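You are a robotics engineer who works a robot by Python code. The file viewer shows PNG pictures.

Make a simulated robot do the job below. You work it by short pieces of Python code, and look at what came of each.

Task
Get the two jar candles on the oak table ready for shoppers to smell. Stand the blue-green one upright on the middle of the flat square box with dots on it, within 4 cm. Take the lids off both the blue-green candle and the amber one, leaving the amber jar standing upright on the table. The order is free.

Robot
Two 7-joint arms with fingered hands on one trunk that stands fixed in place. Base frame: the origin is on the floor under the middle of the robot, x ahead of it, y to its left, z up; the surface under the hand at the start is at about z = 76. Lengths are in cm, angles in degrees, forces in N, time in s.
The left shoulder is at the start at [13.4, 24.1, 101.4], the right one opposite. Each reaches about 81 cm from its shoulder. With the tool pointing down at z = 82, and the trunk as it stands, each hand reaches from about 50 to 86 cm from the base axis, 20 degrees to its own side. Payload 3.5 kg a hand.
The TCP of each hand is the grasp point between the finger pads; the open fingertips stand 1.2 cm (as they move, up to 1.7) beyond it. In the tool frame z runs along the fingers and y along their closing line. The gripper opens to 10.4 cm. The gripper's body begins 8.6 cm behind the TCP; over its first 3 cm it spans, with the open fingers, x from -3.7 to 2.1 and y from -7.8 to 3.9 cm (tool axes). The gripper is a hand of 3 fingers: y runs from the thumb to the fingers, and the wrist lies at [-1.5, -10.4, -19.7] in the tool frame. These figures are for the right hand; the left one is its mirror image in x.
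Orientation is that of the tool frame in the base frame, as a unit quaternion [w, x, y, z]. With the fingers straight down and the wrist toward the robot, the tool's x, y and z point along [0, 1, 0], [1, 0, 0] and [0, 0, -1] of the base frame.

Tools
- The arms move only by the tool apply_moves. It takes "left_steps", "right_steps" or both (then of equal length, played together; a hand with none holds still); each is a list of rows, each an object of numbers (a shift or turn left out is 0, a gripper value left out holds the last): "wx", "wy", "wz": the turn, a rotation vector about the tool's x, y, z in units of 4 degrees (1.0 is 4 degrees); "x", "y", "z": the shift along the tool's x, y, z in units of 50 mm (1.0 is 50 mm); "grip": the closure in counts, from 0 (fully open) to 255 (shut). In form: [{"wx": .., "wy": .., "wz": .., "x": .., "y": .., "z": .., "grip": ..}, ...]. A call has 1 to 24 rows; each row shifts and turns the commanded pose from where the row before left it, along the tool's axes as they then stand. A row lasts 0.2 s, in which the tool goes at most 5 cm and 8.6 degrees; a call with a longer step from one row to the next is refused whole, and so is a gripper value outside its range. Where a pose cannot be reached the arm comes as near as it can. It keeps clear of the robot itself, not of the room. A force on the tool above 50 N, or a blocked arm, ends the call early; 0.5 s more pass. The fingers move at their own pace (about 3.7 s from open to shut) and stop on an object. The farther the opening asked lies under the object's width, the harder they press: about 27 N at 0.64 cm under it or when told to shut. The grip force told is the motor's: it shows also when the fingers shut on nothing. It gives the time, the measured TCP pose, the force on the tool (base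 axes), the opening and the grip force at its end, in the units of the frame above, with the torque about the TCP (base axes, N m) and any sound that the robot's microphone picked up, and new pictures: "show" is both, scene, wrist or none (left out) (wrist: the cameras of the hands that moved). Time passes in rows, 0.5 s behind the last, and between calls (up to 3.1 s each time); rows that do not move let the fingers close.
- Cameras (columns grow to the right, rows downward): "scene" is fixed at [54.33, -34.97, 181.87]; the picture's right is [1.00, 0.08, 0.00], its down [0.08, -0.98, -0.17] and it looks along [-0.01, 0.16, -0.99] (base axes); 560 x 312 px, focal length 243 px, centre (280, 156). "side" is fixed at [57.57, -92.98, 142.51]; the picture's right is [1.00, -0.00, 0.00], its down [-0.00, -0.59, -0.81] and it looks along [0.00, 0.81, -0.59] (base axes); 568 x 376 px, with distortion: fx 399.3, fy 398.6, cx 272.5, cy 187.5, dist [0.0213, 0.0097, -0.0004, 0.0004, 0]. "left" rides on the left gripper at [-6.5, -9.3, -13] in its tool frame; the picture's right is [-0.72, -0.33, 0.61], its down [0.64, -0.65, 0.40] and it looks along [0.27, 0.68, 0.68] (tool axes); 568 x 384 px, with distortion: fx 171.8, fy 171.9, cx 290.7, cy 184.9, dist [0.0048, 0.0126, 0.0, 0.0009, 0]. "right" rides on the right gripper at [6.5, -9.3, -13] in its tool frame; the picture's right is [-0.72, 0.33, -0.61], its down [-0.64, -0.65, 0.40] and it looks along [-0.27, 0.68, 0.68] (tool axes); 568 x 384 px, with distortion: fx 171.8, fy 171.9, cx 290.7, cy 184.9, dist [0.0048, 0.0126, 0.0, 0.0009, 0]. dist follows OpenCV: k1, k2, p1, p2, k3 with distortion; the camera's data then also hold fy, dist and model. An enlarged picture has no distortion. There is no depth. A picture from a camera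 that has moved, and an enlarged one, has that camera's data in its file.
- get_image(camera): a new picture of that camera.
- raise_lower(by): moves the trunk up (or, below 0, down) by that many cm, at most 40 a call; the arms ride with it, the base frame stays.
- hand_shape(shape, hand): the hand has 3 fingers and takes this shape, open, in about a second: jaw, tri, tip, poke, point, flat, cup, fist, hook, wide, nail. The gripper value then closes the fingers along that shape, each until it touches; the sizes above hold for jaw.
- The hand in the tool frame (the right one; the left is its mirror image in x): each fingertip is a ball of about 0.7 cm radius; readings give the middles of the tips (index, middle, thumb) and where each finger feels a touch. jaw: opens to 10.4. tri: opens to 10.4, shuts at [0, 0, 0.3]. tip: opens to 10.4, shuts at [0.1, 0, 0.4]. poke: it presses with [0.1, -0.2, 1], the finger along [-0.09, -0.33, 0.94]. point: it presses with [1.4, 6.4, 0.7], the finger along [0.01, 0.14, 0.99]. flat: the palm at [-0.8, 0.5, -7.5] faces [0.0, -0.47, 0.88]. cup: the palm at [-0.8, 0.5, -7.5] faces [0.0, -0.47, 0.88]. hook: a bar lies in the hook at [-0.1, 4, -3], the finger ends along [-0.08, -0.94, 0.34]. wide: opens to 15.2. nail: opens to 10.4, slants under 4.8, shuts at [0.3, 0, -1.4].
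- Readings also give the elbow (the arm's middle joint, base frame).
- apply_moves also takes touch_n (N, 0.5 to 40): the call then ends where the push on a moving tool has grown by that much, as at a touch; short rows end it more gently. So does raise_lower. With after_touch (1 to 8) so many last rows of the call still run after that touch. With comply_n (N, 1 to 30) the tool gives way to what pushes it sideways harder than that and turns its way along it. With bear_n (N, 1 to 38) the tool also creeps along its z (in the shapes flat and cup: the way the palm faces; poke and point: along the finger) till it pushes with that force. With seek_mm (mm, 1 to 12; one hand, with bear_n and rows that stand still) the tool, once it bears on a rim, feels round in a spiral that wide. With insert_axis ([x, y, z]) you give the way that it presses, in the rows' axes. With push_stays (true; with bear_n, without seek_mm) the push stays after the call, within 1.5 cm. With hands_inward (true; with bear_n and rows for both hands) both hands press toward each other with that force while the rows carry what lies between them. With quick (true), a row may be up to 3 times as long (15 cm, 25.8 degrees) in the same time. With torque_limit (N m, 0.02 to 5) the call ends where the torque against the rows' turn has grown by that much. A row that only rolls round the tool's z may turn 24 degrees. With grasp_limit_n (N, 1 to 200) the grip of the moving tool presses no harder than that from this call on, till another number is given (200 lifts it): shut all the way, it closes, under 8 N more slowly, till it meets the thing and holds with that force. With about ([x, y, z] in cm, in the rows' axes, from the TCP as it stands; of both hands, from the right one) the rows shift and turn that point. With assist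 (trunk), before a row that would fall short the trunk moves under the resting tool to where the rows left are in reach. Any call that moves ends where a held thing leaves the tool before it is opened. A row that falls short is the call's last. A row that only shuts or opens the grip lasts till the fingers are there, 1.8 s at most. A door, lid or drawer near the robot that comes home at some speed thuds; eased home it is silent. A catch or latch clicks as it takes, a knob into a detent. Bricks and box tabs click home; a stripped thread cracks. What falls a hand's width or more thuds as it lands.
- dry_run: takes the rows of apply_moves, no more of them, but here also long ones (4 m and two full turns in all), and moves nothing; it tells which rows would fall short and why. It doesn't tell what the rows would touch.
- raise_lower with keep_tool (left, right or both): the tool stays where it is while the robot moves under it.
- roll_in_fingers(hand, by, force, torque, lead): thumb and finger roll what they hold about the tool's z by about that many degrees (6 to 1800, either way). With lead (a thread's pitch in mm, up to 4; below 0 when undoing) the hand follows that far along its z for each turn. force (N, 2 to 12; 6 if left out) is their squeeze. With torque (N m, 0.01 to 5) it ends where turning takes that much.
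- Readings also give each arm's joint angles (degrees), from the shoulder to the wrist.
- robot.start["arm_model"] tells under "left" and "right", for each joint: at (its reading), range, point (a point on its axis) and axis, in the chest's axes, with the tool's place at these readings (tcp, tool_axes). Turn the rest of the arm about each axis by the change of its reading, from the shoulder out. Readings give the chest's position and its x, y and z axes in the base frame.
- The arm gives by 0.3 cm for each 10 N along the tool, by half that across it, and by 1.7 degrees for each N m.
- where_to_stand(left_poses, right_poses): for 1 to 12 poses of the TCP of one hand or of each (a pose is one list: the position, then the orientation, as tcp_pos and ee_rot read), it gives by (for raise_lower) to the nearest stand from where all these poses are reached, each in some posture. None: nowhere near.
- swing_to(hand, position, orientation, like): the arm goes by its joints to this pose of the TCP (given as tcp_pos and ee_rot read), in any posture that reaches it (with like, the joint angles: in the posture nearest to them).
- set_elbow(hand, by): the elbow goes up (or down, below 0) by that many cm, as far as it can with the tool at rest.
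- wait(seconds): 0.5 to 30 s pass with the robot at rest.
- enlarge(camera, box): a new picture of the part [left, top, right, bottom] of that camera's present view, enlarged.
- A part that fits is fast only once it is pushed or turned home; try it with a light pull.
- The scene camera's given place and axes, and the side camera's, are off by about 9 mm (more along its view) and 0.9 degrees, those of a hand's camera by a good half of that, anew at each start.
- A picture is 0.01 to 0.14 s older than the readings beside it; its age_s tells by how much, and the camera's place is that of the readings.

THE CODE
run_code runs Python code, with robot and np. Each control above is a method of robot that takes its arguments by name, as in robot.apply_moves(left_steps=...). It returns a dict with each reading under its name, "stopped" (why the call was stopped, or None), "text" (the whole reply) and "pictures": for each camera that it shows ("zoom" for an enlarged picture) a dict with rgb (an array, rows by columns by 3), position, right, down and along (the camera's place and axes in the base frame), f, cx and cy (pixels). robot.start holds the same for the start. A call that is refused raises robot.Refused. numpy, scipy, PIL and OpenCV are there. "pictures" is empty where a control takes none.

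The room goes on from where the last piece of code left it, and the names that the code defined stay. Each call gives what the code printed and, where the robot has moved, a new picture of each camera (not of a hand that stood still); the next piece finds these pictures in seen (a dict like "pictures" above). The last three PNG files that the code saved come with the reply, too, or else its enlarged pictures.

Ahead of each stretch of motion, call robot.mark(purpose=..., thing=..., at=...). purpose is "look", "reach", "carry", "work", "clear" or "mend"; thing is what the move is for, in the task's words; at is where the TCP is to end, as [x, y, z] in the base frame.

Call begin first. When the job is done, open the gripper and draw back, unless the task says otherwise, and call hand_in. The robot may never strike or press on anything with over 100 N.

Request:
begin()

```text
The code runs in /workdir/runs/start0.
time: 0.0
left_tcp_pos: [56.43, 5.95, 111.75]
left_ee_rot: [0.0, 0.707, 0.708, -0.001]
left_contact_force: [0.4, 0.6, -0.4]
left_wrist_torque: [0.01, 0.01, -0.03]
left_grip_width: 10.36
left_finger_force: 0.0
left_shape: jaw
left_fingertips: [[-0.61, 5.82, 0.27], [1.07, 5.89, 0.37], [0.01, -5.97, 0.22]]
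left_joint angles: [130.3, 13.0, -58.0, 82.8, 69.6, -115.2, 61.0]
left_elbow: [40.93, 28.74, 113.95]
right_tcp_pos: [37.58, -35.17, 101.73]
right_ee_rot: [0.0, 0.707, 0.707, 0.0]
right_contact_force: [0.0, -0.9, -0.4]
right_wrist_torque: [0.03, 0.01, 0.01]
right_grip_width: 10.36
right_finger_force: 0.1
right_shape: jaw
right_fingertips: [[0.56, 5.81, 0.27], [-1.17, 5.92, 0.39], [-0.02, -5.93, 0.22]]
right_joint angles: [26.7, 88.8, 47.9, 135.9, 103.1, -103.7, 46.7]
right_elbow: [15.03, -54.25, 103.36]
trunk travel left (down, up): [-11.5, 63.9]
chest position: [11.55, -0.04, 102.14]
chest axes: [[0.9472, 0.0004, -0.3208], [-0.0004, 1.0, 0.0], [0.3208, 0.0001, 0.9472]]
at 0 s; pictures: scene, right, left, side
```

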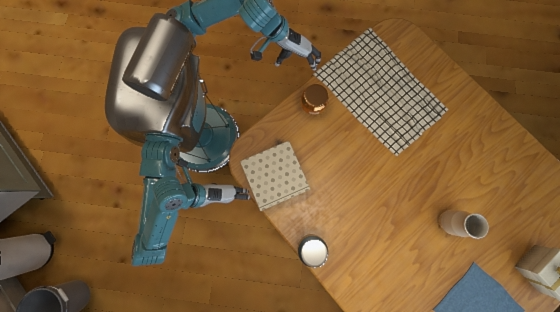

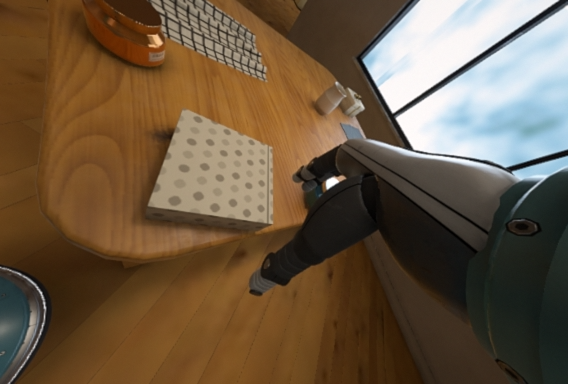

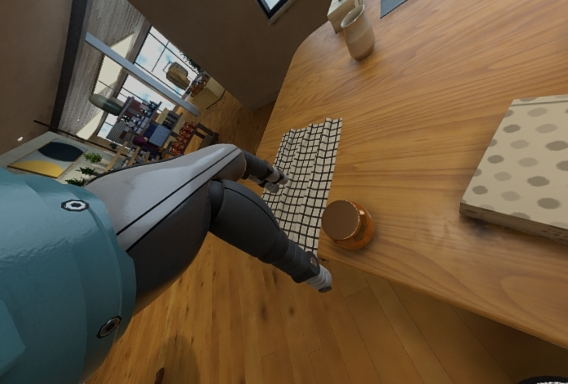

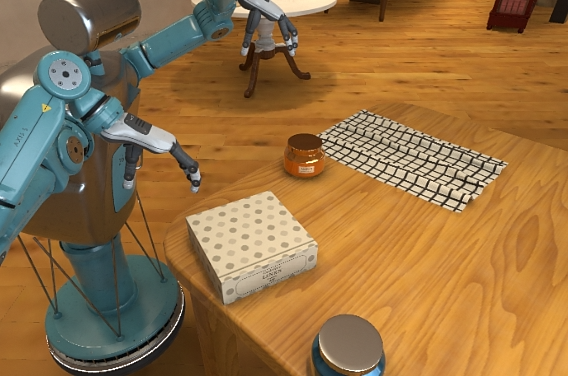

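```python
from PIL import Image
import json
print(robot.start.keys())
print(robot.start['text'])
for k,p in robot.start['pictures'].items():
    print(k,{a:b for a,b in p.items() if a!='rgb'})
print(robot.start['arm_model'])
def save(p,name): Image.fromarray(np.asarray(p['rgb']).astype(np.uint8)).save(name)
Z={}
for nm,cam,box in [('s_amber','side',[270,120,340,190]),('s_blue','side',[300,296,400,376]),('r_amber','right',[70,0,180,80])]:
    r=robot.enlarge(camera=cam,box=box); p=r['pictures']['zoom']; Z[nm]=p; save(p,nm+'.png'); print(nm,p['rgb'].shape,{a:b for a,b in p.items() if a!='rgb'})
```

```text
dict_keys(['stopped', 'text', 'time', 'left_tcp_pos', 'left_ee_rot', 'left_contact_force', 'left_wrist_torque', 'left_grip_width', 'left_finger_force', 'left_shape', 'left_fingertips', 'left_joint angles', 'left_elbow', 'right_tcp_pos', 'right_ee_rot', 'right_contact_force', 'right_wrist_torque', 'right_grip_width', 'right_finger_force', 'right_shape', 'right_fingertips', 'right_joint angles', 'right_elbow', 'trunk travel left (down, up)', 'chest position', 'chest axes', 'pictures', 'arm_model'])
time: 0.0
left_tcp_pos: [56.43, 5.95, 111.75]
left_ee_rot: [0.0, 0.707, 0.708, -0.001]
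left_contact_force: [0.4, 0.6, -0.4]
left_wrist_torque: [0.01, 0.01, -0.03]
left_grip_width: 10.36
left_finger_force: 0.0
left_shape: jaw
left_fingertips: [[-0.61, 5.82, 0.27], [1.07, 5.89, 0.37], [0.01, -5.97, 0.22]]
left_joint angles: [130.3, 13.0, -58.0, 82.8, 69.6, -115.2, 61.0]
left_elbow: [40.93, 28.74, 113.95]
right_tcp_pos: [37.58, -35.17, 101.73]
right_ee_rot: [0.0, 0.707, 0.707, 0.0]
right_contact_force: [0.0, -0.9, -0.4]
right_wrist_torque: [0.03, 0.01, 0.01]
right_grip_width: 10.36
right_finger_force: 0.1
right_shape: jaw
right_fingertips: [[0.56, 5.81, 0.27], [-1.17, 5.92, 0.39], [-0.02, -5.93, 0.22]]
right_joint angles: [26.7, 88.8, 47.9, 135.9, 103.1, -103.7, 46.7]
right_elbow: [15.03, -54.25, 103.36]
trunk travel left (down, up): [-11.5, 63.9]
chest position: [11.55, -0.04, 102.14]
chest axes: [[0.9472, 0.0004, -0.3208], [-0.0004, 1.0, 0.0], [0.3208, 0.0001, 0.9472]]
scene {'position': array([ 54.33, -34.97, 181.87]), 'right': array([0.9964, 0.0842, 0.    ]), 'down': array([ 0.0831, -0.9827, -0.1655]), 'along': array([-0.0139,  0.1649, -0.9862]), 'f': 243.2, 'cx': 280.0, 'cy': 156.0, 'age_s': 0.126}
right {'position': array([ 28.41, -28.69, 114.34]), 'right': array([ 0.3272, -0.7187,  0.6135]), 'down': array([-0.6518, -0.6417, -0.4042]), 'along': array([ 0.6842, -0.2676, -0.6784]), 'f': 171.8, 'cx': 290.7, 'cy': 184.9, 'fy': 171.9, 'dist': array([0.0048, 0.0126, 0.    , 0.0009, 0.    ]), 'model': 'radial', 'age_s': 0.105}
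left {'position': array([ 47.16,  -0.62, 124.75]), 'right': array([-0.3247, -0.72  , -0.6132]), 'down': array([-0.6535,  0.6395, -0.405 ]), 'along': array([ 0.6838,  0.2693, -0.6782]), 'f': 171.8, 'cx': 290.7, 'cy': 184.9, 'fy': 171.9, 'dist': array([0.0048, 0.0126, 0.    , 0.0009, 0.    ]), 'model': 'radial', 'age_s': 0.103}
side {'position': array([ 57.57, -92.98, 142.51]), 'right': array([ 1.    , -0.0034,  0.    ]), 'down': array([-0.002 , -0.5906, -0.807 ]), 'along': array([ 0.0027,  0.807 , -0.5906]), 'f': 399.3, 'cx': 272.5, 'cy': 187.5, 'fy': 398.6, 'dist': array([ 0.0213,  0.0097, -0.0004,  0.0004,  0.    ]), 'model': 'radial', 'age_s': 0.11}
{'left': {'at': [130.25, 13.01, -57.96, 82.82, 69.63, -115.17, 60.95], 'range': [[-66.0, 170.0], [-23.0, 147.0], [-147.0, 147.0], [2.0, 144.0], [-164.0, 164.0], [-115.0, 115.0], [-172.0, 172.0]], 'point': [[2.0, 17.35, 0.0], [2.0, 24.05, 0.0], [8.73, 26.09, 5.7], [23.86, 28.47, 20.51], [25.14, 22.36, 27.48], [23.19, 7.38, 38.89], [27.74, 7.38, 35.79]], 'axis': [[0.0, -1.0, 0.0], [-0.6462, 0.0, 0.7632], [-0.7436, -0.2251, -0.6296], [0.6389, -0.5168, -0.5698], [0.1026, 0.7913, -0.6027], [-0.4923, -0.4861, -0.722], [-0.8259, -0.0009, 0.5638]], 'slides': [False, False, False, False, False, False, False], 'tcp': [39.41, 5.88, 23.55], 'tool_axes': [[-0.0011, 1.0, 0.0], [0.9473, 0.0011, 0.3203], [0.3203, 0.0003, -0.9473]]}, 'right': {'at': [26.66, 88.81, 47.9, 135.9, 103.08, -103.74, 46.68], 'range': [[-66.0, 170.0], [-23.0, 147.0], [-147.0, 147.0], [2.0, 144.0], [-164.0, 164.0], [-115.0, 115.0], [-172.0, 172.0]], 'point': [[2.0, -17.35, 0.0], [2.0, -24.05, 0.0], [2.08, -33.1, -0.17], [3.05, -54.25, 2.21], [5.21, -49.98, 10.26], [8.59, -36.59, 23.2], [13.13, -36.59, 20.1]], 'axis': [[0.0, -1.0, 0.0], [-0.8937, 0.0, -0.4486], [0.0093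, -0.9998, -0.0185], [-0.9638, -0.0139, 0.2661], [0.1787, 0.7073, 0.684], [0.4108, -0.6853, 0.6014], [0.826, 0.0005, -0.5637]], 'slides': [False, False, False, False, False, False, False], 'tcp': [24.8, -35.07, 7.87], 'tool_axes': [[-0.001, 1.0, -0.0005], [0.9473, 0.0011, 0.3204], [0.3204, -0.0002, -0.9473]]}}
s_amber (377, 568, 3) {'position': array([ 57.57, -92.98, 142.51]), 'right': array([ 1.    , -0.0034,  0.    ]), 'down': array([-0.002 , -0.5906, -0.807 ]), 'along': array([ 0.0027,  0.807 , -0.5906]), 'f': 2146.4, 'cx': 109.4, 'cy': 363.2, 'age_s': 0.11}
s_blue (377, 568, 3) {'position': array([ 57.57, -92.98, 142.51]), 'right': array([ 1.    , -0.0034,  0.    ]), 'down': array([-0.002 , -0.5906, -0.807 ]), 'along': array([ 0.0027,  0.807 , -0.5906]), 'f': 1887.0, 'cx': -80.6, 'cy': -511.6, 'age_s': 0.11}
r_amber (383, 568, 3) {'position': array([ 28.41, -28.69, 114.34]), 'right': array([ 0.3272, -0.7187,  0.6135]), 'down': array([-0.6518, -0.6417, -0.4042]), 'along': array([ 0.6842, -0.2676, -0.6784]), 'f': 833.9, 'cx': 1055.5, 'cy': 867.8, 'age_s': 0.105}
at 0 s; pictures: s_amber.png, s_blue.png, r_amber.png
```

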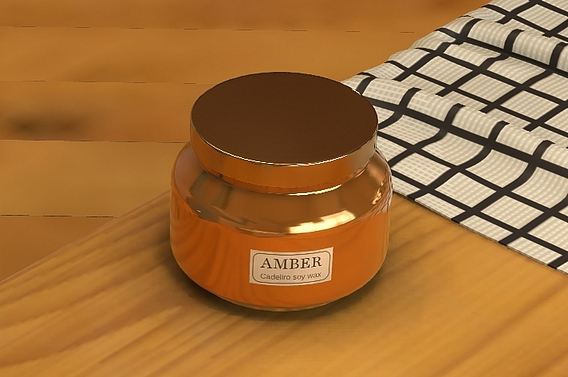

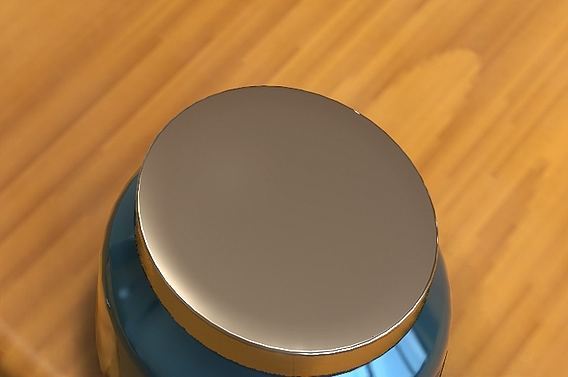

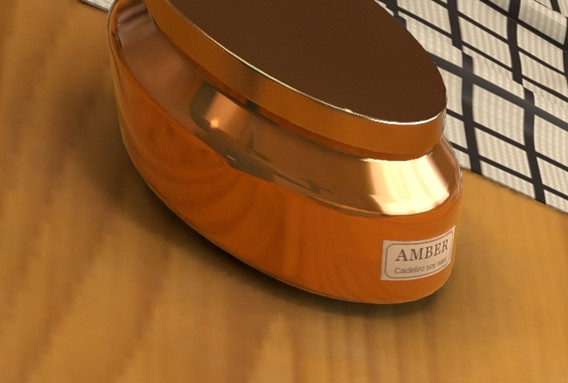

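```python
for nm,cam,box in [('c_amber','scene',[290,79,340,119]),('c_blue','scene',[288,230,338,272]),('l_amber','left',[310,188,390,260])]:
    r=robot.enlarge(camera=cam,box=box); p=r['pictures']['zoom']; Z[nm]=p; save(p,nm+'.png'); print(nm,p['rgb'].shape,{a:b for a,b in p.items() if a in('f','cx','cy')})
```

```text
c_amber (312, 560, 3) {'f': 1896.9, 'cx': 7.0, 'cy': 600.6}
c_blue (312, 560, 3) {'f': 1806.6, 'cx': 34.9, 'cy': -549.7}
l_amber (383, 568, 3) {'f': 916.3, 'cx': -31.0, 'cy': -16.6}
at 0 s; pictures: c_amber.png, c_blue.png, l_amber.png
```

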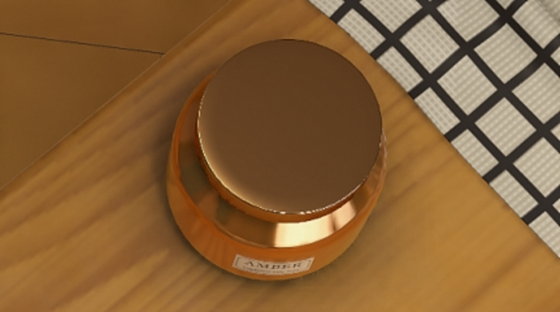

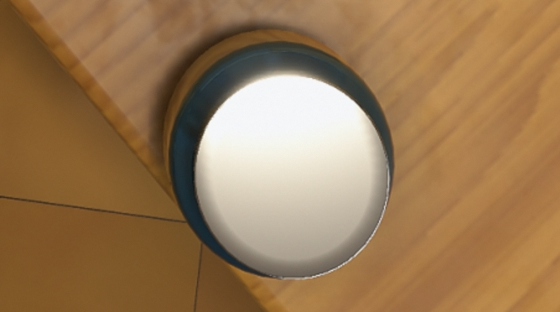

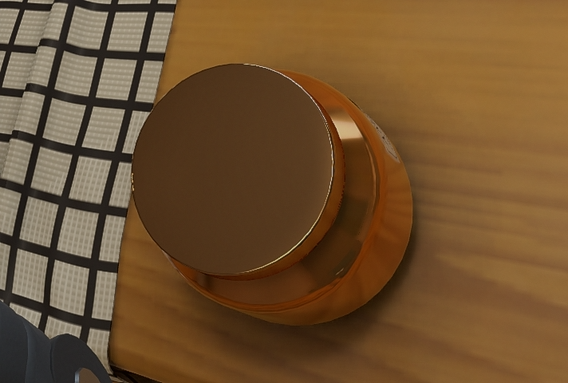

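```python
for nm,cam,box in [('c_box','scene',[225,135,325,215]),('s_box','side',[170,180,330,310]),('r_box','right',[130,100,360,250])]:
    r=robot.enlarge(camera=cam,box=box); p=r['pictures']['zoom']; Z[nm]=p; save(p,nm+'.png'); print(nm,p['rgb'].shape,{a:b for a,b in p.items() if a in('f','cx','cy')})
```

```text
c_box (312, 560, 3) {'f': 948.5, 'cx': 299.5, 'cy': 81.9}
s_box (377, 568, 3) {'f': 1156.8, 'cx': 349.0, 'cy': 21.6}
r_box (383, 568, 3) {'f': 427.9, 'cx': 395.7, 'cy': 215.9}
at 0 s; pictures: c_box.png, s_box.png, r_box.png
```

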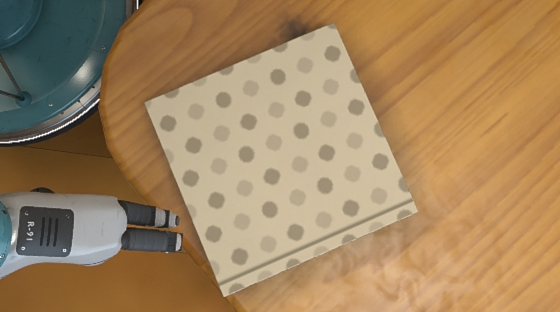

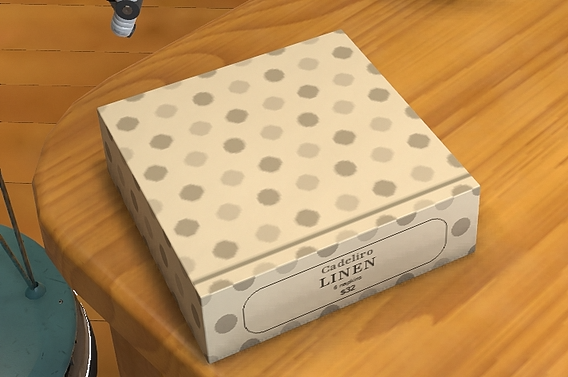

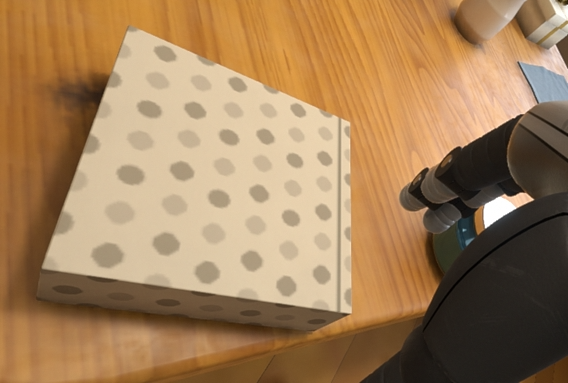

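```python
def ray(p,u,v):
    d=p['along']+p['right']*(u-p['cx'])/p['f']+p['down']*(v-p['cy'])/p.get('fy',p['f'])
    return np.array(p['position']),d/np.linalg.norm(d)
def tri(obs):
    A=np.zeros((3,3));b=np.zeros(3);R=[]
    for p,u,v in obs:
        o,d=ray(p,u,v);M=np.eye(3)-np.outer(d,d);A+=M;b+=M@o;R.append((o,M))
    x=np.linalg.solve(A,b)
    return x.round(2),[round(float(np.linalg.norm(M@(x-o))),2) for o,M in R]
def onz(p,u,v,z):
    o,d=ray(p,u,v);return o+d*(z-o[2])/d[2]
def proj(p,X):
    d=np.asarray(X)-p['position'];z=d@p['along']
    return np.stack([p['cx']+p['f']*(d@p['right'])/z,p['cy']+p.get('fy',p['f'])*(d@p['down'])/z],-1)
for n,c,s,r in [('A',(145,102),(97,108),(42,268)),('B',(335,24),(339,30),(129,26)),('C',(417,211),(480,184),(351,122)),('D',(224,296),(201,297),(352,314))]:
    print(n,tri([(Z['c_box'],*c),(Z['s_box'],*s),(Z['r_box'],*r)]))
print('Db',tri([(Z['s_box'],211,363),(Z['r_box'],312,332)]))
print('amber lid',tri([(Z['c_amber'],290,126),(Z['s_amber'],284,118),(Z['l_amber'],233,170)]))
print('blue lid',tri([(Z['c_blue'],292,177),(Z['s_blue'],287,217)]))
for nm,cam,box in [('l_box','left',[440,85,568,250]),('l_cloth','left',[250,105,360,265]),('c_cloth','scene',[305,20,455,160])]:
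    r=robot.enlarge(camera=cam,box=box); p=r['pictures']['zoom']; Z[nm]=p; save(p,nm+'.png'); print(nm,p['rgb'].shape,{a:b for a,b in p.items() if a in('f','cx','cy')})
```

```text
A (array([ 37.15, -21.97,  81.99]), [0.44, 0.39, 0.21])
B (array([ 56.59, -11.65,  82.06]), [0.38, 0.38, 0.01])
C (array([ 66.88, -31.1 ,  82.47]), [0.68, 0.57, 0.16])
D (array([ 47.52, -41.5 ,  82.34]), [0.54, 0.41, 0.28])
Db (array([ 47.83, -41.62,  75.05]), [0.25, 0.25])
amber lid (array([66.61,  7.9 , 85.06]), [0.78, 0.68, 0.38])
blue lid (array([ 69.86, -55.37,  83.81]), [0.5, 0.5])
l_box (383, 568, 3) {'f': 406.3, 'cx': -118.2, 'cy': 231.3}
l_cloth (383, 568, 3) {'f': 412.3, 'cx': 249.8, 'cy': 191.2}
c_cloth (312, 560, 3) {'f': 542.0, 'cx': 57.1, 'cy': 303.1}
at 0 s; pictures: l_box.png, l_cloth.png, c_cloth.png
```

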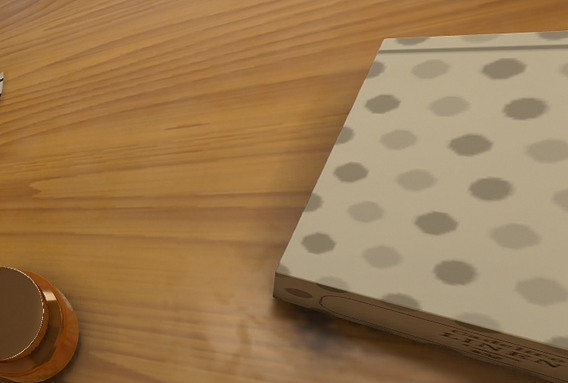

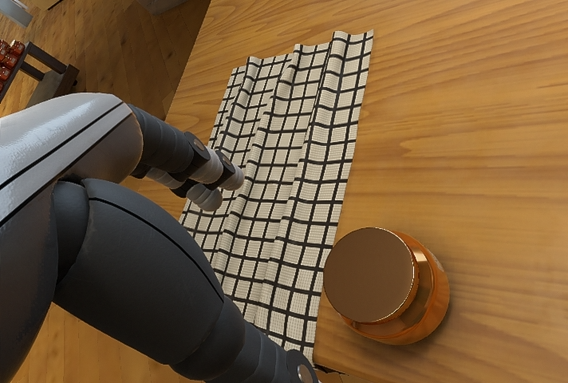

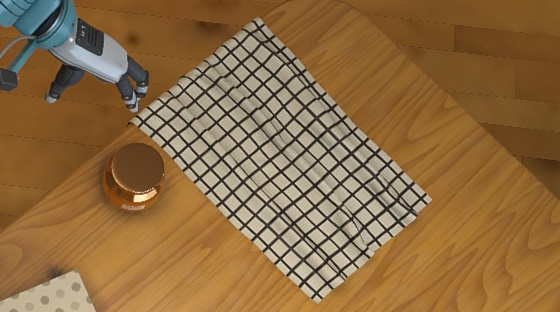

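```python
from scipy.spatial.transform import Rotation as Rot
from PIL import ImageDraw
def q2R(q): return Rot.from_quat([q[1],q[2],q[3],q[0]]).as_matrix()
def R2q(R):
    q=Rot.from_matrix(R).as_quat(); return [float(q[3]),float(q[0]),float(q[1]),float(q[2])]
S=robot.start
def tips(S,h): return np.array(S[h+'_tcp_pos'])+np.array(S[h+'_fingertips'])@q2R(S[h+'_ee_rot']).T
print(tips(S,'left'),tips(S,'right'))
for nm,cam,box,h in [('s_rh','side',[110,140,215,205],'right'),('s_lh','side',[225,10,310,70],'left'),('c_lh','scene',[265,45,330,85],'left')]:
    r=robot.enlarge(camera=cam,box=box); p=r['pictures']['zoom']; Z[nm]=p
    im=Image.fromarray(p['rgb']).resize((p['rgb'].shape[1]*2,p['rgb'].shape[0]*2),Image.LANCZOS);d=ImageDraw.Draw(im)
    for X in tips(S,h):
        u,v=proj(p,X)*2; rr=0.7*p['f']/((X-p['position'])@p['along'])*2
        d.ellipse([u-rr,v-rr,u+rr,v+rr],outline=(255,0,0)); print(nm,u,v)
    im.save(nm+'.png')
```

```text
[[ 62.25046982   5.34783965 111.47263017]
 [ 62.3179522    7.02779372 111.37015848]
 [ 50.45968705   5.95125662 111.53843043]] [[ 43.39 -34.61 101.46]
 [ 43.5  -36.34 101.34]
 [ 31.65 -35.19 101.51]]
s_rh 885.2788776071676 459.42404720184334
s_rh 875.900024014977 527.2459689038692
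s_rh 159.14290421350324 478.7900208453808
s_lh 855.9863841766039 529.6245440531522
s_lh 855.9230320639722 507.6685505174146
s_lh 247.6863019323971 516.9994568510863
c_lh 850.6806509652342 367.61632254321853
c_lh 858.2669114241737 293.43479983905786
c_lh 266.5368216831286 292.2852655386191
at 0 s; pictures: s_rh.png, s_lh.png, c_lh.png
```

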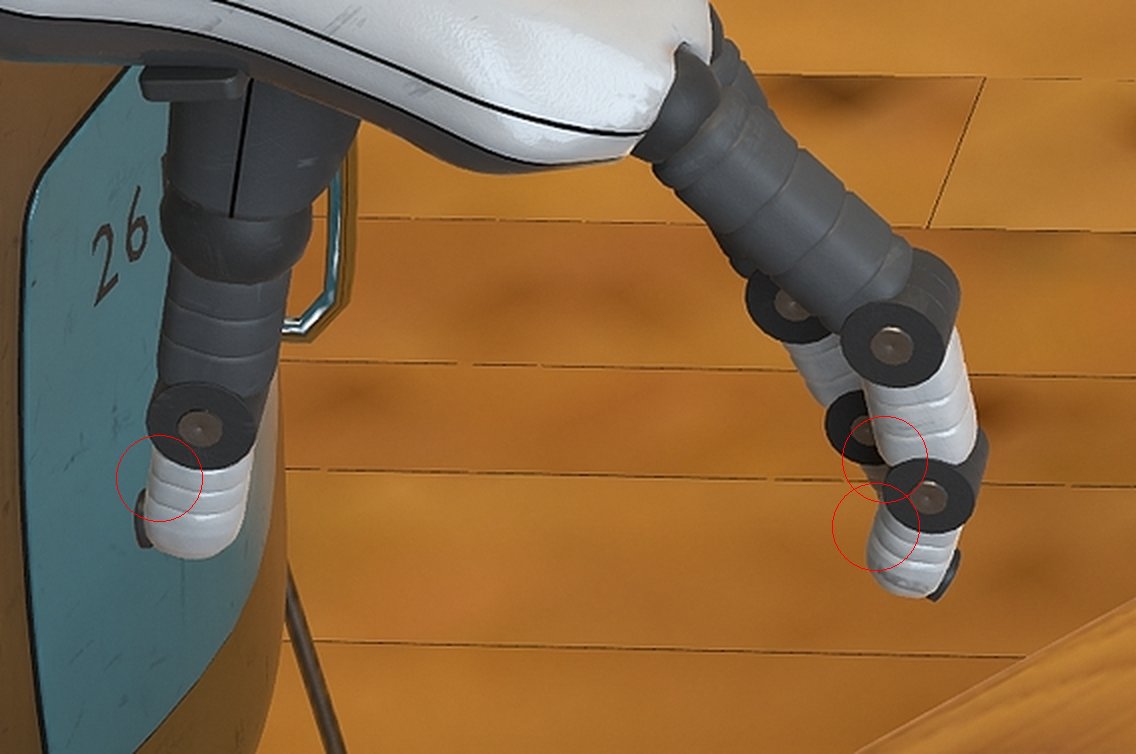

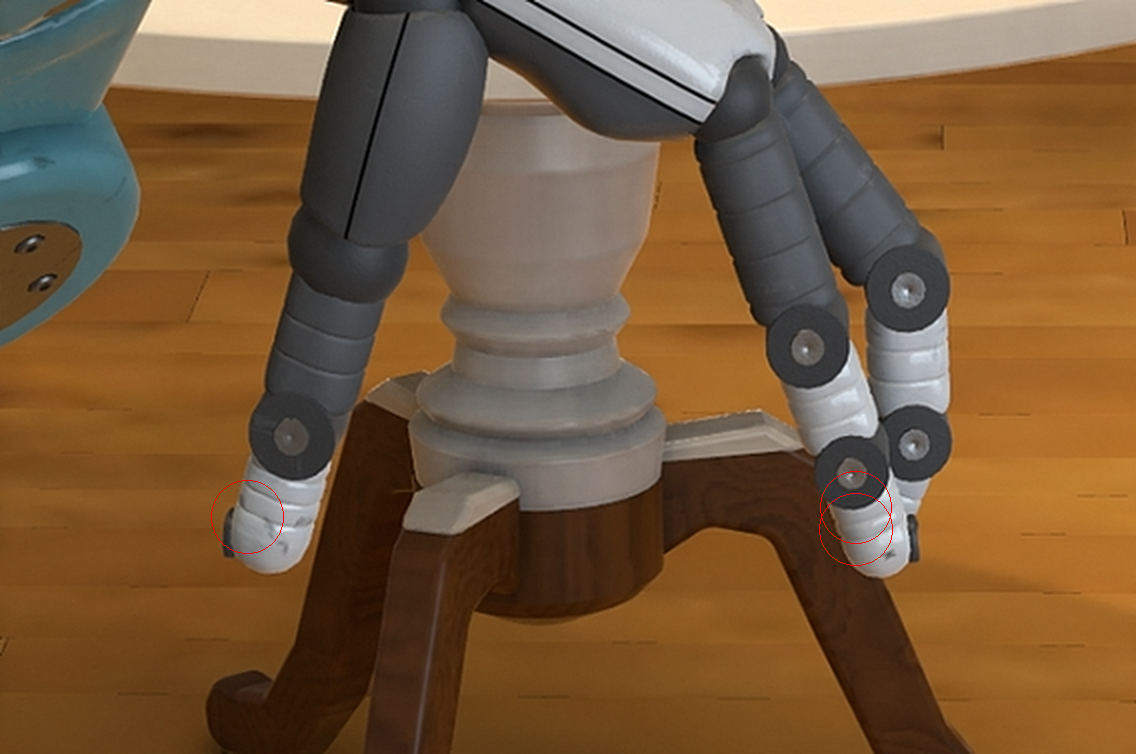

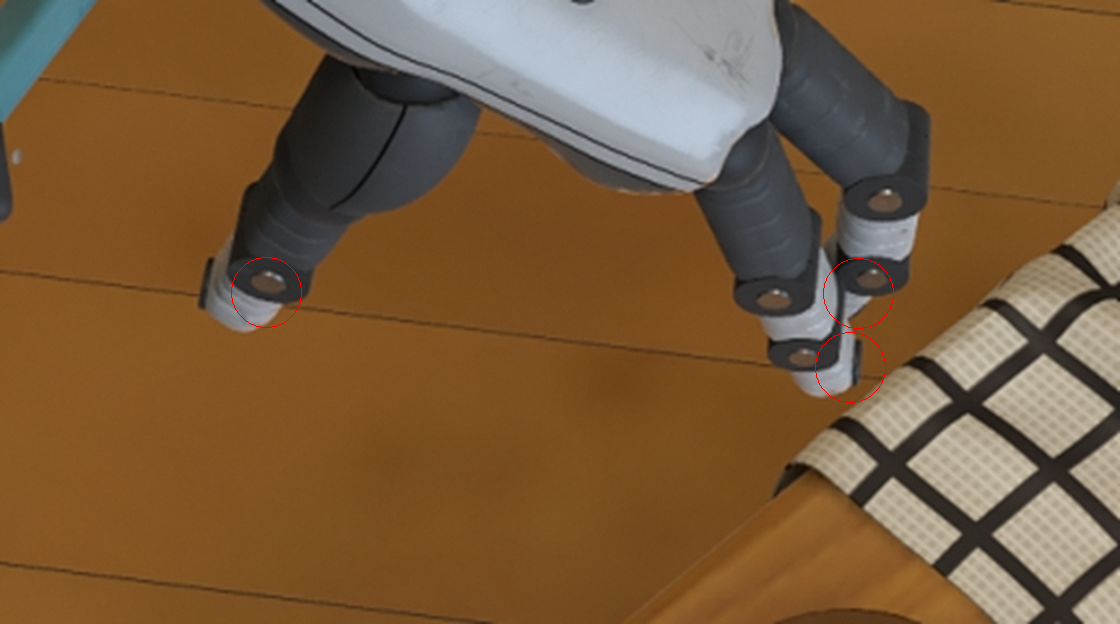

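```python
from scipy.optimize import least_squares
from scipy.ndimage import map_coordinates, gaussian_filter
import cv2
camof=lambda nm:{'c':'scene','s':'side','l':'left','r':'right'}[nm[0]]
CAMS=['scene','side','left','right']
def corr(p,c):
    M=np.stack([p['right'],p['down'],p['along']],1)
    M2=M@Rot.from_rotvec(np.radians(c[3:])).as_matrix()
    q=dict(p);q['position']=p['position']+M@c[:3];q['right'],q['down'],q['along']=M2.T
    return q
def refine_ellipse(p,pts,w=4,n=60):
    e=cv2.fitEllipse(np.array(pts,np.float32));g=gaussian_filter(p['rgb'].astype(float),(0.8,0.8,0))
    (cx,cy),(a,b),an=e;an=np.radians(an);out=[]
    Rm=np.array([[np.cos(an),-np.sin(an)],[np.sin(an),np.cos(an)]])
    for t in np.linspace(0,2*np.pi,n,endpoint=False):
        c=np.array([cx,cy])+Rm@[a/2*np.cos(t),b/2*np.sin(t)];nn=Rm@[np.cos(t)/a,np.sin(t)/b];nn/=np.linalg.norm(nn)
        s=np.arange(-w,w+.01,.25);P=c+s[:,None]*nn
        if P.min()<1 or P[:,1].max()>g.shape[0]-2: continue
        v=np.stack([map_coordinates(g[...,k],[P[:,1],P[:,0]],order=1) for k in range(3)],1)
        gr=np.linalg.norm(np.gradient(v,axis=0),axis=1);out.append(P[gr.argmax()]+0.5)
    return np.array(out)
E={'c_amber':[(290,39),(382,125),(300,213),(198,122),(225,62),(356,65),(357,188),(225,186)],
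   's_amber':[(280,72),(377,118),(290,165),(191,120),(220,86),(345,84),(350,151),(220,150)],
   'l_amber':[(240,64),(333,160),(220,276),(132,178),(165,96),(305,92),(305,238),(160,248)],
   'c_blue':[(287,76),(389,180),(290,278),(195,175),(220,108),(358,104),(362,248),(222,246)],
   's_blue':[(265,86),(437,235),(305,352),(138,200),(180,115),(375,127),(400,315),(185,300)]}
EP={k:refine_ellipse(Z[k],v) for k,v in E.items()}
EP['r_amber']=np.array([(165,0),(200,32),(250,66),(300,93),(350,112),(400,122),(430,118),(446,97),(436,62),(412,30),(380,2)],float)
PT={'A':[('c_box',145,102),('s_box',97,108),('r_box',42,268)],
    'B':[('c_box',335,24),('s_box',339,30),('r_box',129,26),('l_box',276,272)],
    'C':[('c_box',417,211),('s_box',480,184),('r_box',351,122),('l_box',384,39)],
    'D':[('c_box',224,296),('s_box',201,297),('r_box',352,314)]}
PB={'A':[('r_box',37,298)],'D':[('s_box',211,363),('r_box',312,332)],'C':[('s_box',477,252)],'B':[('l_box',273,297)]}
FREE={'cl1':[('c_cloth',319,303),('l_cloth',374,29)]}
tl,tr=tips(S,'left'),tips(S,'right')
KN=[('s_rh',tr[2],193/2,515/2),('s_rh',tr[1],908/2,558/2),('s_lh',tl[2],271/2,538/2),('s_lh',tl[0],878/2,544/2),('c_lh',tl[2],245/2,296/2),('c_lh',tl[0],825/2,365/2)]
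def unpack(x):
    C={c:x[6*i:6*i+6] for i,c in enumerate(CAMS)}
    return C,dict(zip('ABCD',x[24:32].reshape(4,2))),x[32],x[33],x[34:38],x[38:42],x[42:44]
def circres(p,pts,c):
    o=p['position'];d=p['along']+np.outer((pts[:,0]-p['cx'])/p['f'],p['right'])+np.outer((pts[:,1]-p['cy'])/p['f'],p['down'])
    X=o+d*((c[2]-o[2])/d[:,2])[:,None]
    return np.linalg.norm(X[:,:2]-c[:2],axis=1)-c[3]
def ptres(p,X,u,v):
    return (proj(p,X)-[u,v])/p['f']*((X-p['position'])@p['along'])
def res(x):
    C,B,zt,z0,am,bl,cl=unpack(x);r=[]
    P={k:corr(Z[k],C[camof(k)]) for k in Z}
    for c in CAMS:
        s=1 if c in('scene','side') else .55
        r+=list(C[c]/(s*np.array([.5,.5,.8,.55,.55,.55])))
    for k in PT:
        for nm,u,v in PT[k]: r+=list(ptres(P[nm],np.r_[B[k],zt],u,v)/.1)
        for nm,u,v in PB[k]: r+=list(ptres(P[nm],np.r_[B[k],z0],u,v)/.15)
    for nm,u,v in FREE['cl1']: r+=list(ptres(P[nm],np.r_[cl,z0+.2],u,v)/.25)
    for nm,X,u,v in KN: r+=list(ptres(P[nm],X,u,v)/.12)
    for k,pts in EP.items(): r+=list(circres(P[k],pts,am if 'amber' in k else bl)/.06*np.sqrt(8/len(pts)))
    return np.array(r)
x0=np.r_[np.zeros(24),37,-22,56.6,-11.6,66.9,-31,47.5,-41.5,82.2,76,66.6,7.9,85,4.9,69.9,-55.4,84,5.2,101,-15]
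sol=least_squares(res,x0,loss='soft_l1')
C,B,zt,z0,am,bl,cl=unpack(sol.x);np.set_printoptions(precision=2,suppress=True,linewidth=150)
print(sol.cost,C,B,zt,z0,'amber',am,'blue',bl,cl,sep='\n')
print(np.sqrt(np.diag(np.linalg.inv(sol.jac.T@sol.jac)))[24:])
print('box centre',np.mean(list(B.values()),0))
print(res(sol.x)[24:80])
```

```text
27.776494081281363
{'scene': array([ 0.12, -0.09, -0.85, -0.24,  0.07,  0.4 ]), 'side': array([-0.08, -0.12,  0.38,  0.17, -0.41,  0.55]), 'left': array([-0.16,  0.08, -0.69, -0.29, -0.24,  0.27]), 'right': array([ 0.28, -0.31, -0.16, -0.53, -0.14,  0.58])}
{'A': array([ 37.04, -22.19]), 'B': array([ 56.35, -12.08]), 'C': array([ 66.56, -31.41]), 'D': array([ 47.2 , -41.57])}
83.01135987145456
76.00874021324117
amber
[66.51  8.06 85.36  5.01]
blue
[ 69.25 -55.69  85.37   4.96]
[105.09 -13.85]
[0.12 0.18 0.13 0.16 0.15 0.17 0.14 0.19 0.17 0.24 0.11 0.18 0.17 0.02 0.18 0.2  0.23 0.02 0.34 0.31]
box centre [ 51.79 -26.81]
[ 0.32  0.18  0.58 -0.33 -0.4   0.29  0.11  0.94 -1.64 -0.97  1.58 -0.63  0.58 -0.31  0.46 -0.31  0.27  0.13  1.04  0.14  0.16  0.66 -0.24  0.22
  0.07  0.51 -0.91 -0.34  0.2   0.01  0.02 -0.33 -0.5   0.13 -0.55  0.43  1.1  -0.31 -0.09  0.97 -0.46  0.53 -0.43 -0.15 -0.01 -0.31 -0.14 -0.06
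  0.35 -0.17  0.25 -0.21  0.07  0.12 -0.06 -0.09]
at 0 s; pictures: none, as the robot has not moved
```

```python
def cp(p,cam): return corr(p,C[cam])
def overlay(p,circs,name,sc=2,pts=[]):
    im=Image.fromarray(p['rgb']).resize((p['rgb'].shape[1]*sc,p['rgb'].shape[0]*sc),Image.LANCZOS);d=ImageDraw.Draw(im)
    cols=[(255,0,0),(0,255,0),(0,128,255),(255,255,0),(255,0,255),(0,255,255),(255,255,255)]
    for i,(x,y,z,r) in enumerate(circs):
        t=np.linspace(0,2*np.pi,90);X=np.stack([x+r*np.cos(t),y+r*np.sin(t),z+0*t],1)
        for u,v in proj(p,X)*sc: d.ellipse([u-1,v-1,u+1,v+1],fill=cols[i%7])
    for X in pts:
        u,v=proj(p,X)*sc;d.ellipse([u-4,v-4,u+4,v+4],outline=(255,0,0))
    im.save(name)
prof=[(85.36,5.0),(83.7,5.0),(81.8,6.0),(77.6,6.0),(76,5.0)]
for k in ['s_amber','r_amber']: overlay(cp(Z[k],camof(k)),[(am[0],am[1],z,r) for z,r in prof],'o_'+k+'.png')
overlay(cp(Z['s_blue'],'side'),[(bl[0],bl[1],z,r) for z,r in prof],'o_sblue.png')
```

```text
at 0 s; pictures: o_s_amber.png, o_r_amber.png, o_sblue.png
```

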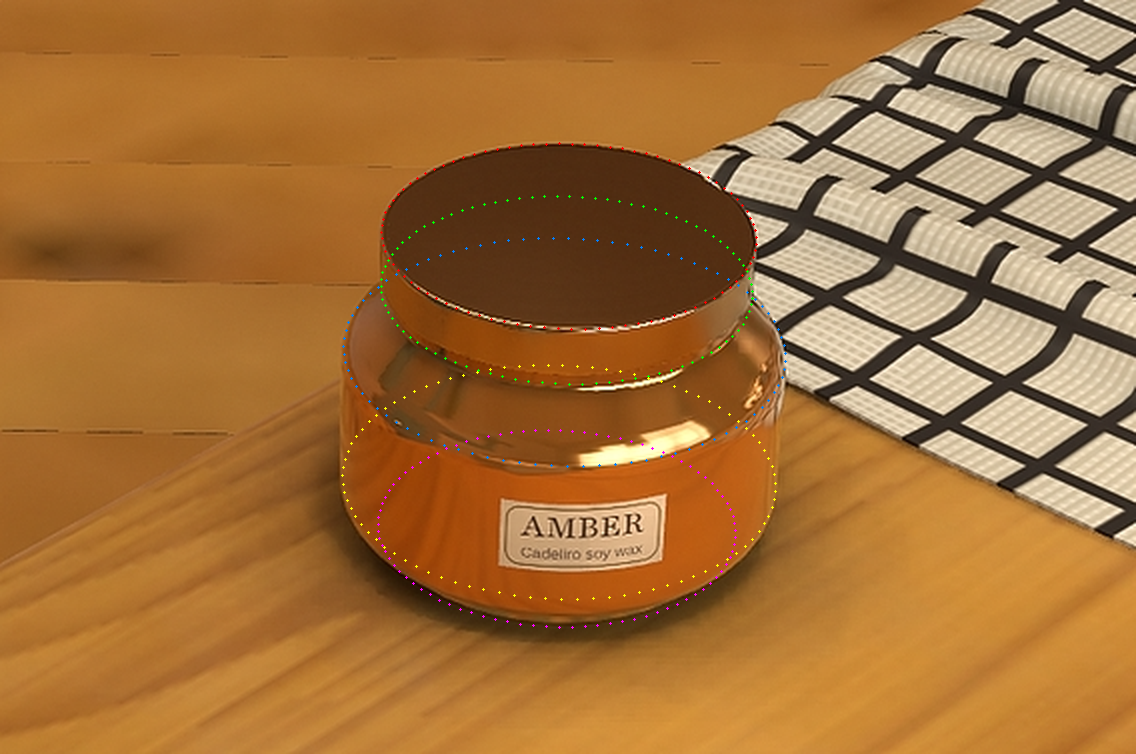

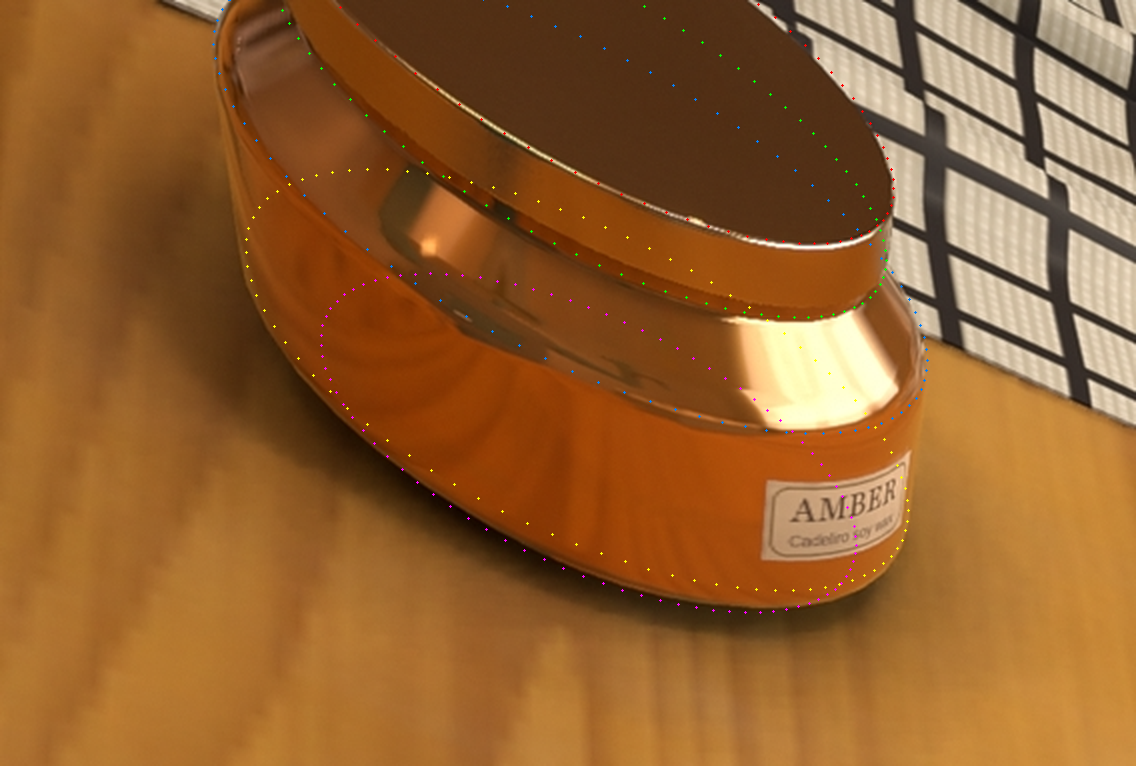

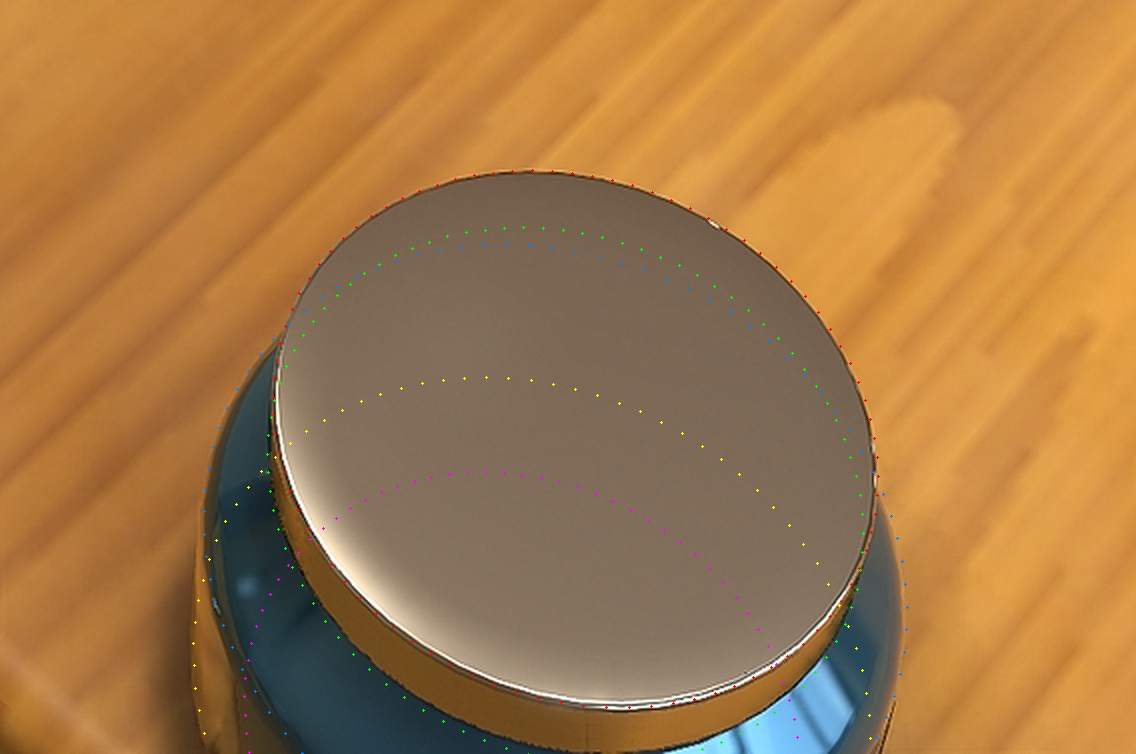

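```python
robot.mark(purpose='reach',thing='lid of the amber candle',at=[66.5,8.0,84.6])
S=robot.hand_shape(shape='wide',hand='left'); print(S['text'])
r=robot.enlarge(camera='side',box=[220,0,320,70]); p=cp(r['pictures']['zoom'],'side'); Z2={'s_lw':p}
overlay(p,[],'lw.png',pts=tips(S,'left'))
def ony(p,u,v,y):
    o,d=ray(p,u,v);return o+d*(y-o[1])/d[1]
p=cp(Z['s_rh'],'side')
for n,u,v,y in [('pip',890,345,-37.2),('dip',929,497,-37.1),('thumb ip',200,428,-36.1),('prox inner base',655,175,-36.3),('prox inner end',840,345,-36.3),('mcp',670,100,-36.3),('palm low',560,170,-37.8),('thumb base',355,125,-35.2),('thumb mid',305,260,-35.2)]:
    X=ony(p,u/2,v/2,y);print(n,'tool y,z',X[0]-37.58,101.73-X[2])
```

```text
time: 0.9
left_tcp_pos: [56.44, 5.92, 111.75]
left_ee_rot: [0.0, 0.707, 0.708, -0.001]
left_contact_force: [0.0, -0.3, 0.1]
left_wrist_torque: [0.0, -0.03, 0.01]
left_grip_width: 14.93
left_finger_force: 0.1
left_shape: wide
left_fingertips: [[-0.6, 8.07, -1.32], [1.07, 8.01, -1.04], [-0.02, -8.3, -1.4]]
left_joint angles: [130.3, 13.0, -58.0, 82.8, 69.6, -115.2, 61.0]
left_elbow: [40.93, 28.74, 113.95]
right_tcp_pos: [37.57, -35.18, 101.73]
right_ee_rot: [0.0, 0.707, 0.707, 0.0]
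right_contact_force: [0.8, -0.3, -0.4]
right_wrist_torque: [0.0, -0.04, -0.03]
right_grip_width: 10.36
right_finger_force: 0.0
right_shape: jaw
right_fingertips: [[0.56, 5.81, 0.27], [-1.17, 5.92, 0.39], [-0.02, -5.93, 0.22]]
right_joint angles: [26.7, 88.8, 47.9, 135.9, 103.1, -103.7, 46.7]
right_elbow: [15.21, -54.12, 103.22]
trunk travel left (down, up): [-11.5, 63.9]
chest position: [11.55, -0.04, 102.14]
chest axes: [[0.9472, 0.0, -0.3208], [0.0, 1.0, 0.0], [0.3208, 0.0, 0.9472]]
pip tool y,z 6.366417599928667 -4.225576561038352
dip tool y,z 6.582645029200634 -1.300048851183817
thumb ip tool y,z -4.986598204707661 -2.0905483982417223
prox inner base tool y,z 2.9988773912882536 -6.753693552244258
prox inner end tool y,z 5.3708016107933005 -3.6448832763573904
mcp tool y,z 3.433428515920326 -8.052489588102034
palm low tool y,z 2.069297321093508 -7.761584655569905
thumb base tool y,z -1.7656179932833282 -7.043570783245485
thumb mid tool y,z -3.0372573876729945 -4.62539728425692
at 1 s; pictures: scene, left, side, lw.png
```

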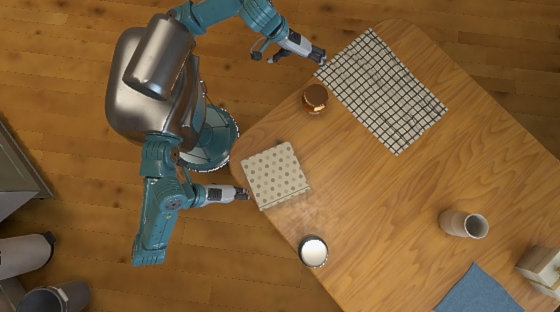

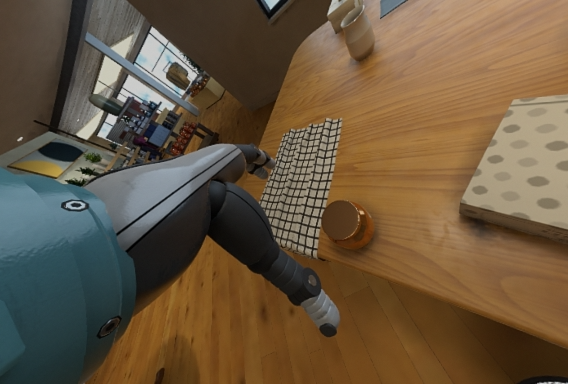

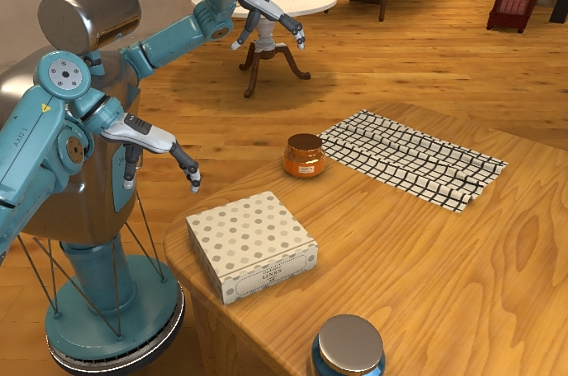

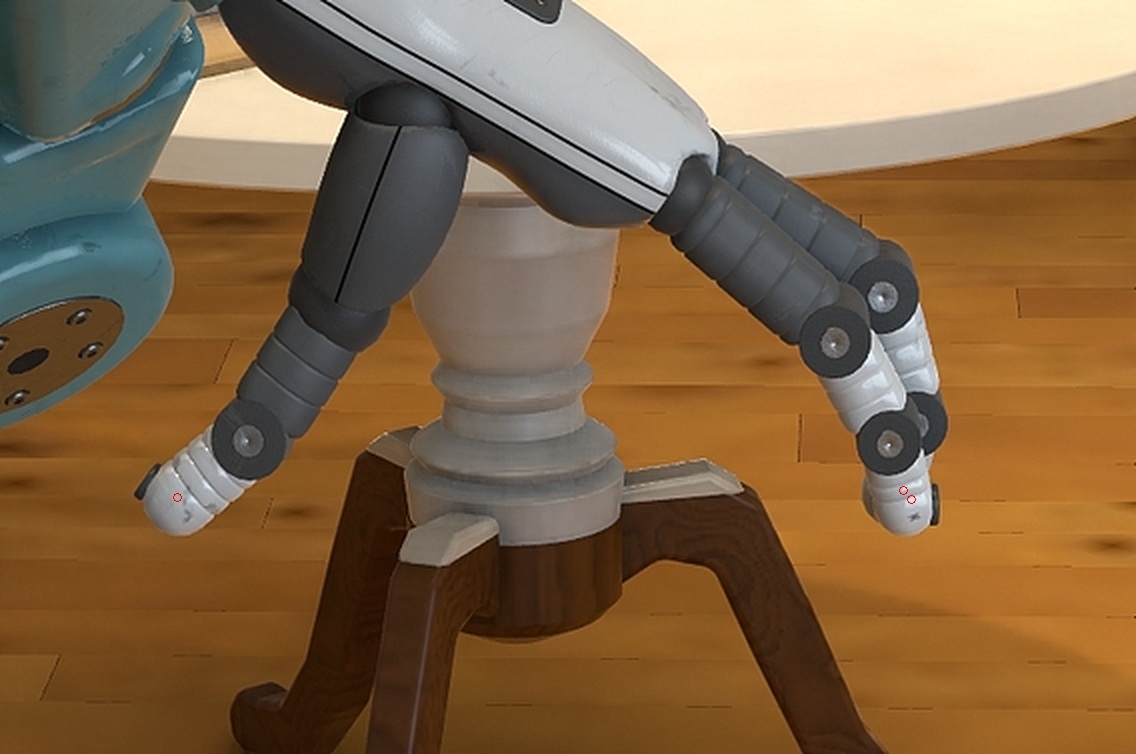

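```python
from scipy.spatial.transform import Slerp
RD=np.array([[0,1,0],[1,0,0],[0,0,-1.]])
def Rdown(yaw=0,tilt=0): return Rot.from_euler('z',yaw,degrees=True).as_matrix()@RD@Rot.from_euler('x',tilt,degrees=True).as_matrix()
def pose(h): return np.array(S[h+'_tcp_pos'],float),q2R(S[h+'_ee_rot'])
def rounded(P,rad):
    P=[np.array(p,float) for p in P];out=[P[0]]
    for i in range(1,len(P)-1):
        a,b,c=P[i-1],P[i],P[i+1];la,lc=np.linalg.norm(a-b),np.linalg.norm(c-b)
        ra=min(rad,la*(.5 if i>1 else .7));rc=min(rad,lc*(.5 if i<len(P)-2 else .7))
        p0=b+(a-b)/la*ra;p2=b+(c-b)/lc*rc
        out+=[(1-t)**2*p0+2*t*(1-t)*b+t*t*p2 for t in np.linspace(0,1,20)]
    return np.array(out+[P[-1]])
def plan(h,way,R1=None,n=None,grip=None,rad=6,v=2.5,start=None,rspan=(0,1)):
    p0,R0=start or pose(h);R1=R0 if R1 is None else R1
    P=rounded([p0]+list(way),rad);s=np.r_[0,np.cumsum(np.linalg.norm(np.diff(P,axis=0),axis=1))]
    ang=np.degrees(Rot.from_matrix(R0.T@R1).magnitude())
    if n is None: n=int(min(24,max(2,np.ceil(max(s[-1]/v,ang/5)*1.4))))
    t=np.arange(1,n+1)/n;u=.25*t+.75*(1-np.cos(np.pi*t))/2
    sl=Slerp([0,1],Rot.from_matrix([R0,R1]));rows=[];p,R=p0,R0
    for ui in u:
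        pn=np.array([np.interp(ui*s[-1],s,P[:,k]) for k in range(3)]);Rn=sl(np.clip((ui-rspan[0])/(rspan[1]-rspan[0]),0,1)).as_matrix()
        d=R.T@(pn-p)/5;w=np.degrees(Rot.from_matrix(R.T@Rn).as_rotvec())/4
        row=dict(x=d[0],y=d[1],z=d[2],wx=w[0],wy=w[1],wz=w[2]);row={k:float(x) for k,x in row.items()}
        if grip is not None: row['grip']=grip
        rows.append(row);p,R=pn,Rn
    return rows
def brief(h):
    print('stopped:',S['stopped'])
    o='right' if h=='left' else 'left'
    print('\n'.join(l for l in S['text'].split('\n') if not l.startswith((o+'_','chest axes','trunk'))))
def go(h,rows,**k):
    global S
    S=robot.apply_moves(**{h+'_steps':rows},**k);brief(h);return S
def zoom(cam,X,half,name,circs=[],pts=[],asp=1.5):
    p=cp(robot.get_image(camera=cam)['pictures'][cam],cam);u,v=proj(p,np.array(X,float));H,W=p['rgb'].shape[:2]
    hh=half*p['f']/((np.array(X)-p['position'])@p['along'])
    box=[int(max(0,u-hh*asp)),int(max(0,v-hh)),int(min(W,u+hh*asp)),int(min(H,v+hh))]
    p=cp(robot.enlarge(camera=cam,box=box)['pictures']['zoom'],cam);overlay(p,circs,name,pts=pts);return p
rows=plan('left',[[66.5,7.95,96],[66.5,7.95,88.5]],Rdown(0),grip=52)
print(len(rows));print(robot.dry_run(left_steps=rows)['text'])
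print(robot.dry_run(left_steps=plan('left',[[66.5,7.95,85],[66.5,7.95,90],[76,-8,90],[76,-8,77]],Rdown(-10),n=20))['text'])
# table outline and free places
p=cp(seen['scene'],'scene')
for n,u,v in [('edge',230,160),('edge',300,88),('edge',260,215),('edge',340,311),('cloth',397,155),('cloth',316,76),('vase',452,222)]: print(n,onz(p,u,v,76))
overlay(p,[(76,-8,76,5),(82,-40,76,5),(51.8,-26.8,83,6)],'plan.png')
```

```text
15
every row is in reach
left fingertips at the last pose, as now bent (base frame): [[74.6, 7.3, 89.8], [74.5, 9.0, 89.6], [58.2, 8.0, 89.9]]
left hand would fall short: row 15 (row 15: joint 2 at its end (1 is at the shoulder); short by 3.1 cm and 1.0 degrees; the last pose is in reach with the trunk moved by -5.0 cm; with assist the robot looks for a place from which the rows are in reach)
left fingertips at the last pose, as now bent (base frame): [[83.9, -10.0, 78.3], [84.1, -8.3, 78.1], [67.8, -6.6, 78.4]]
edge [ 31.14 -21.12  76.  ]
edge [59.92 15.12 76.  ]
edge [ 46.56 -43.77  76.  ]
edge [ 82.09 -78.81  76.  ]
cloth [104.98 -13.15  76.  ]
cloth [67.04 21.67 76.  ]
vase [128.32 -40.35  76.  ]
at 1 s; pictures: scene, side, plan.png
```

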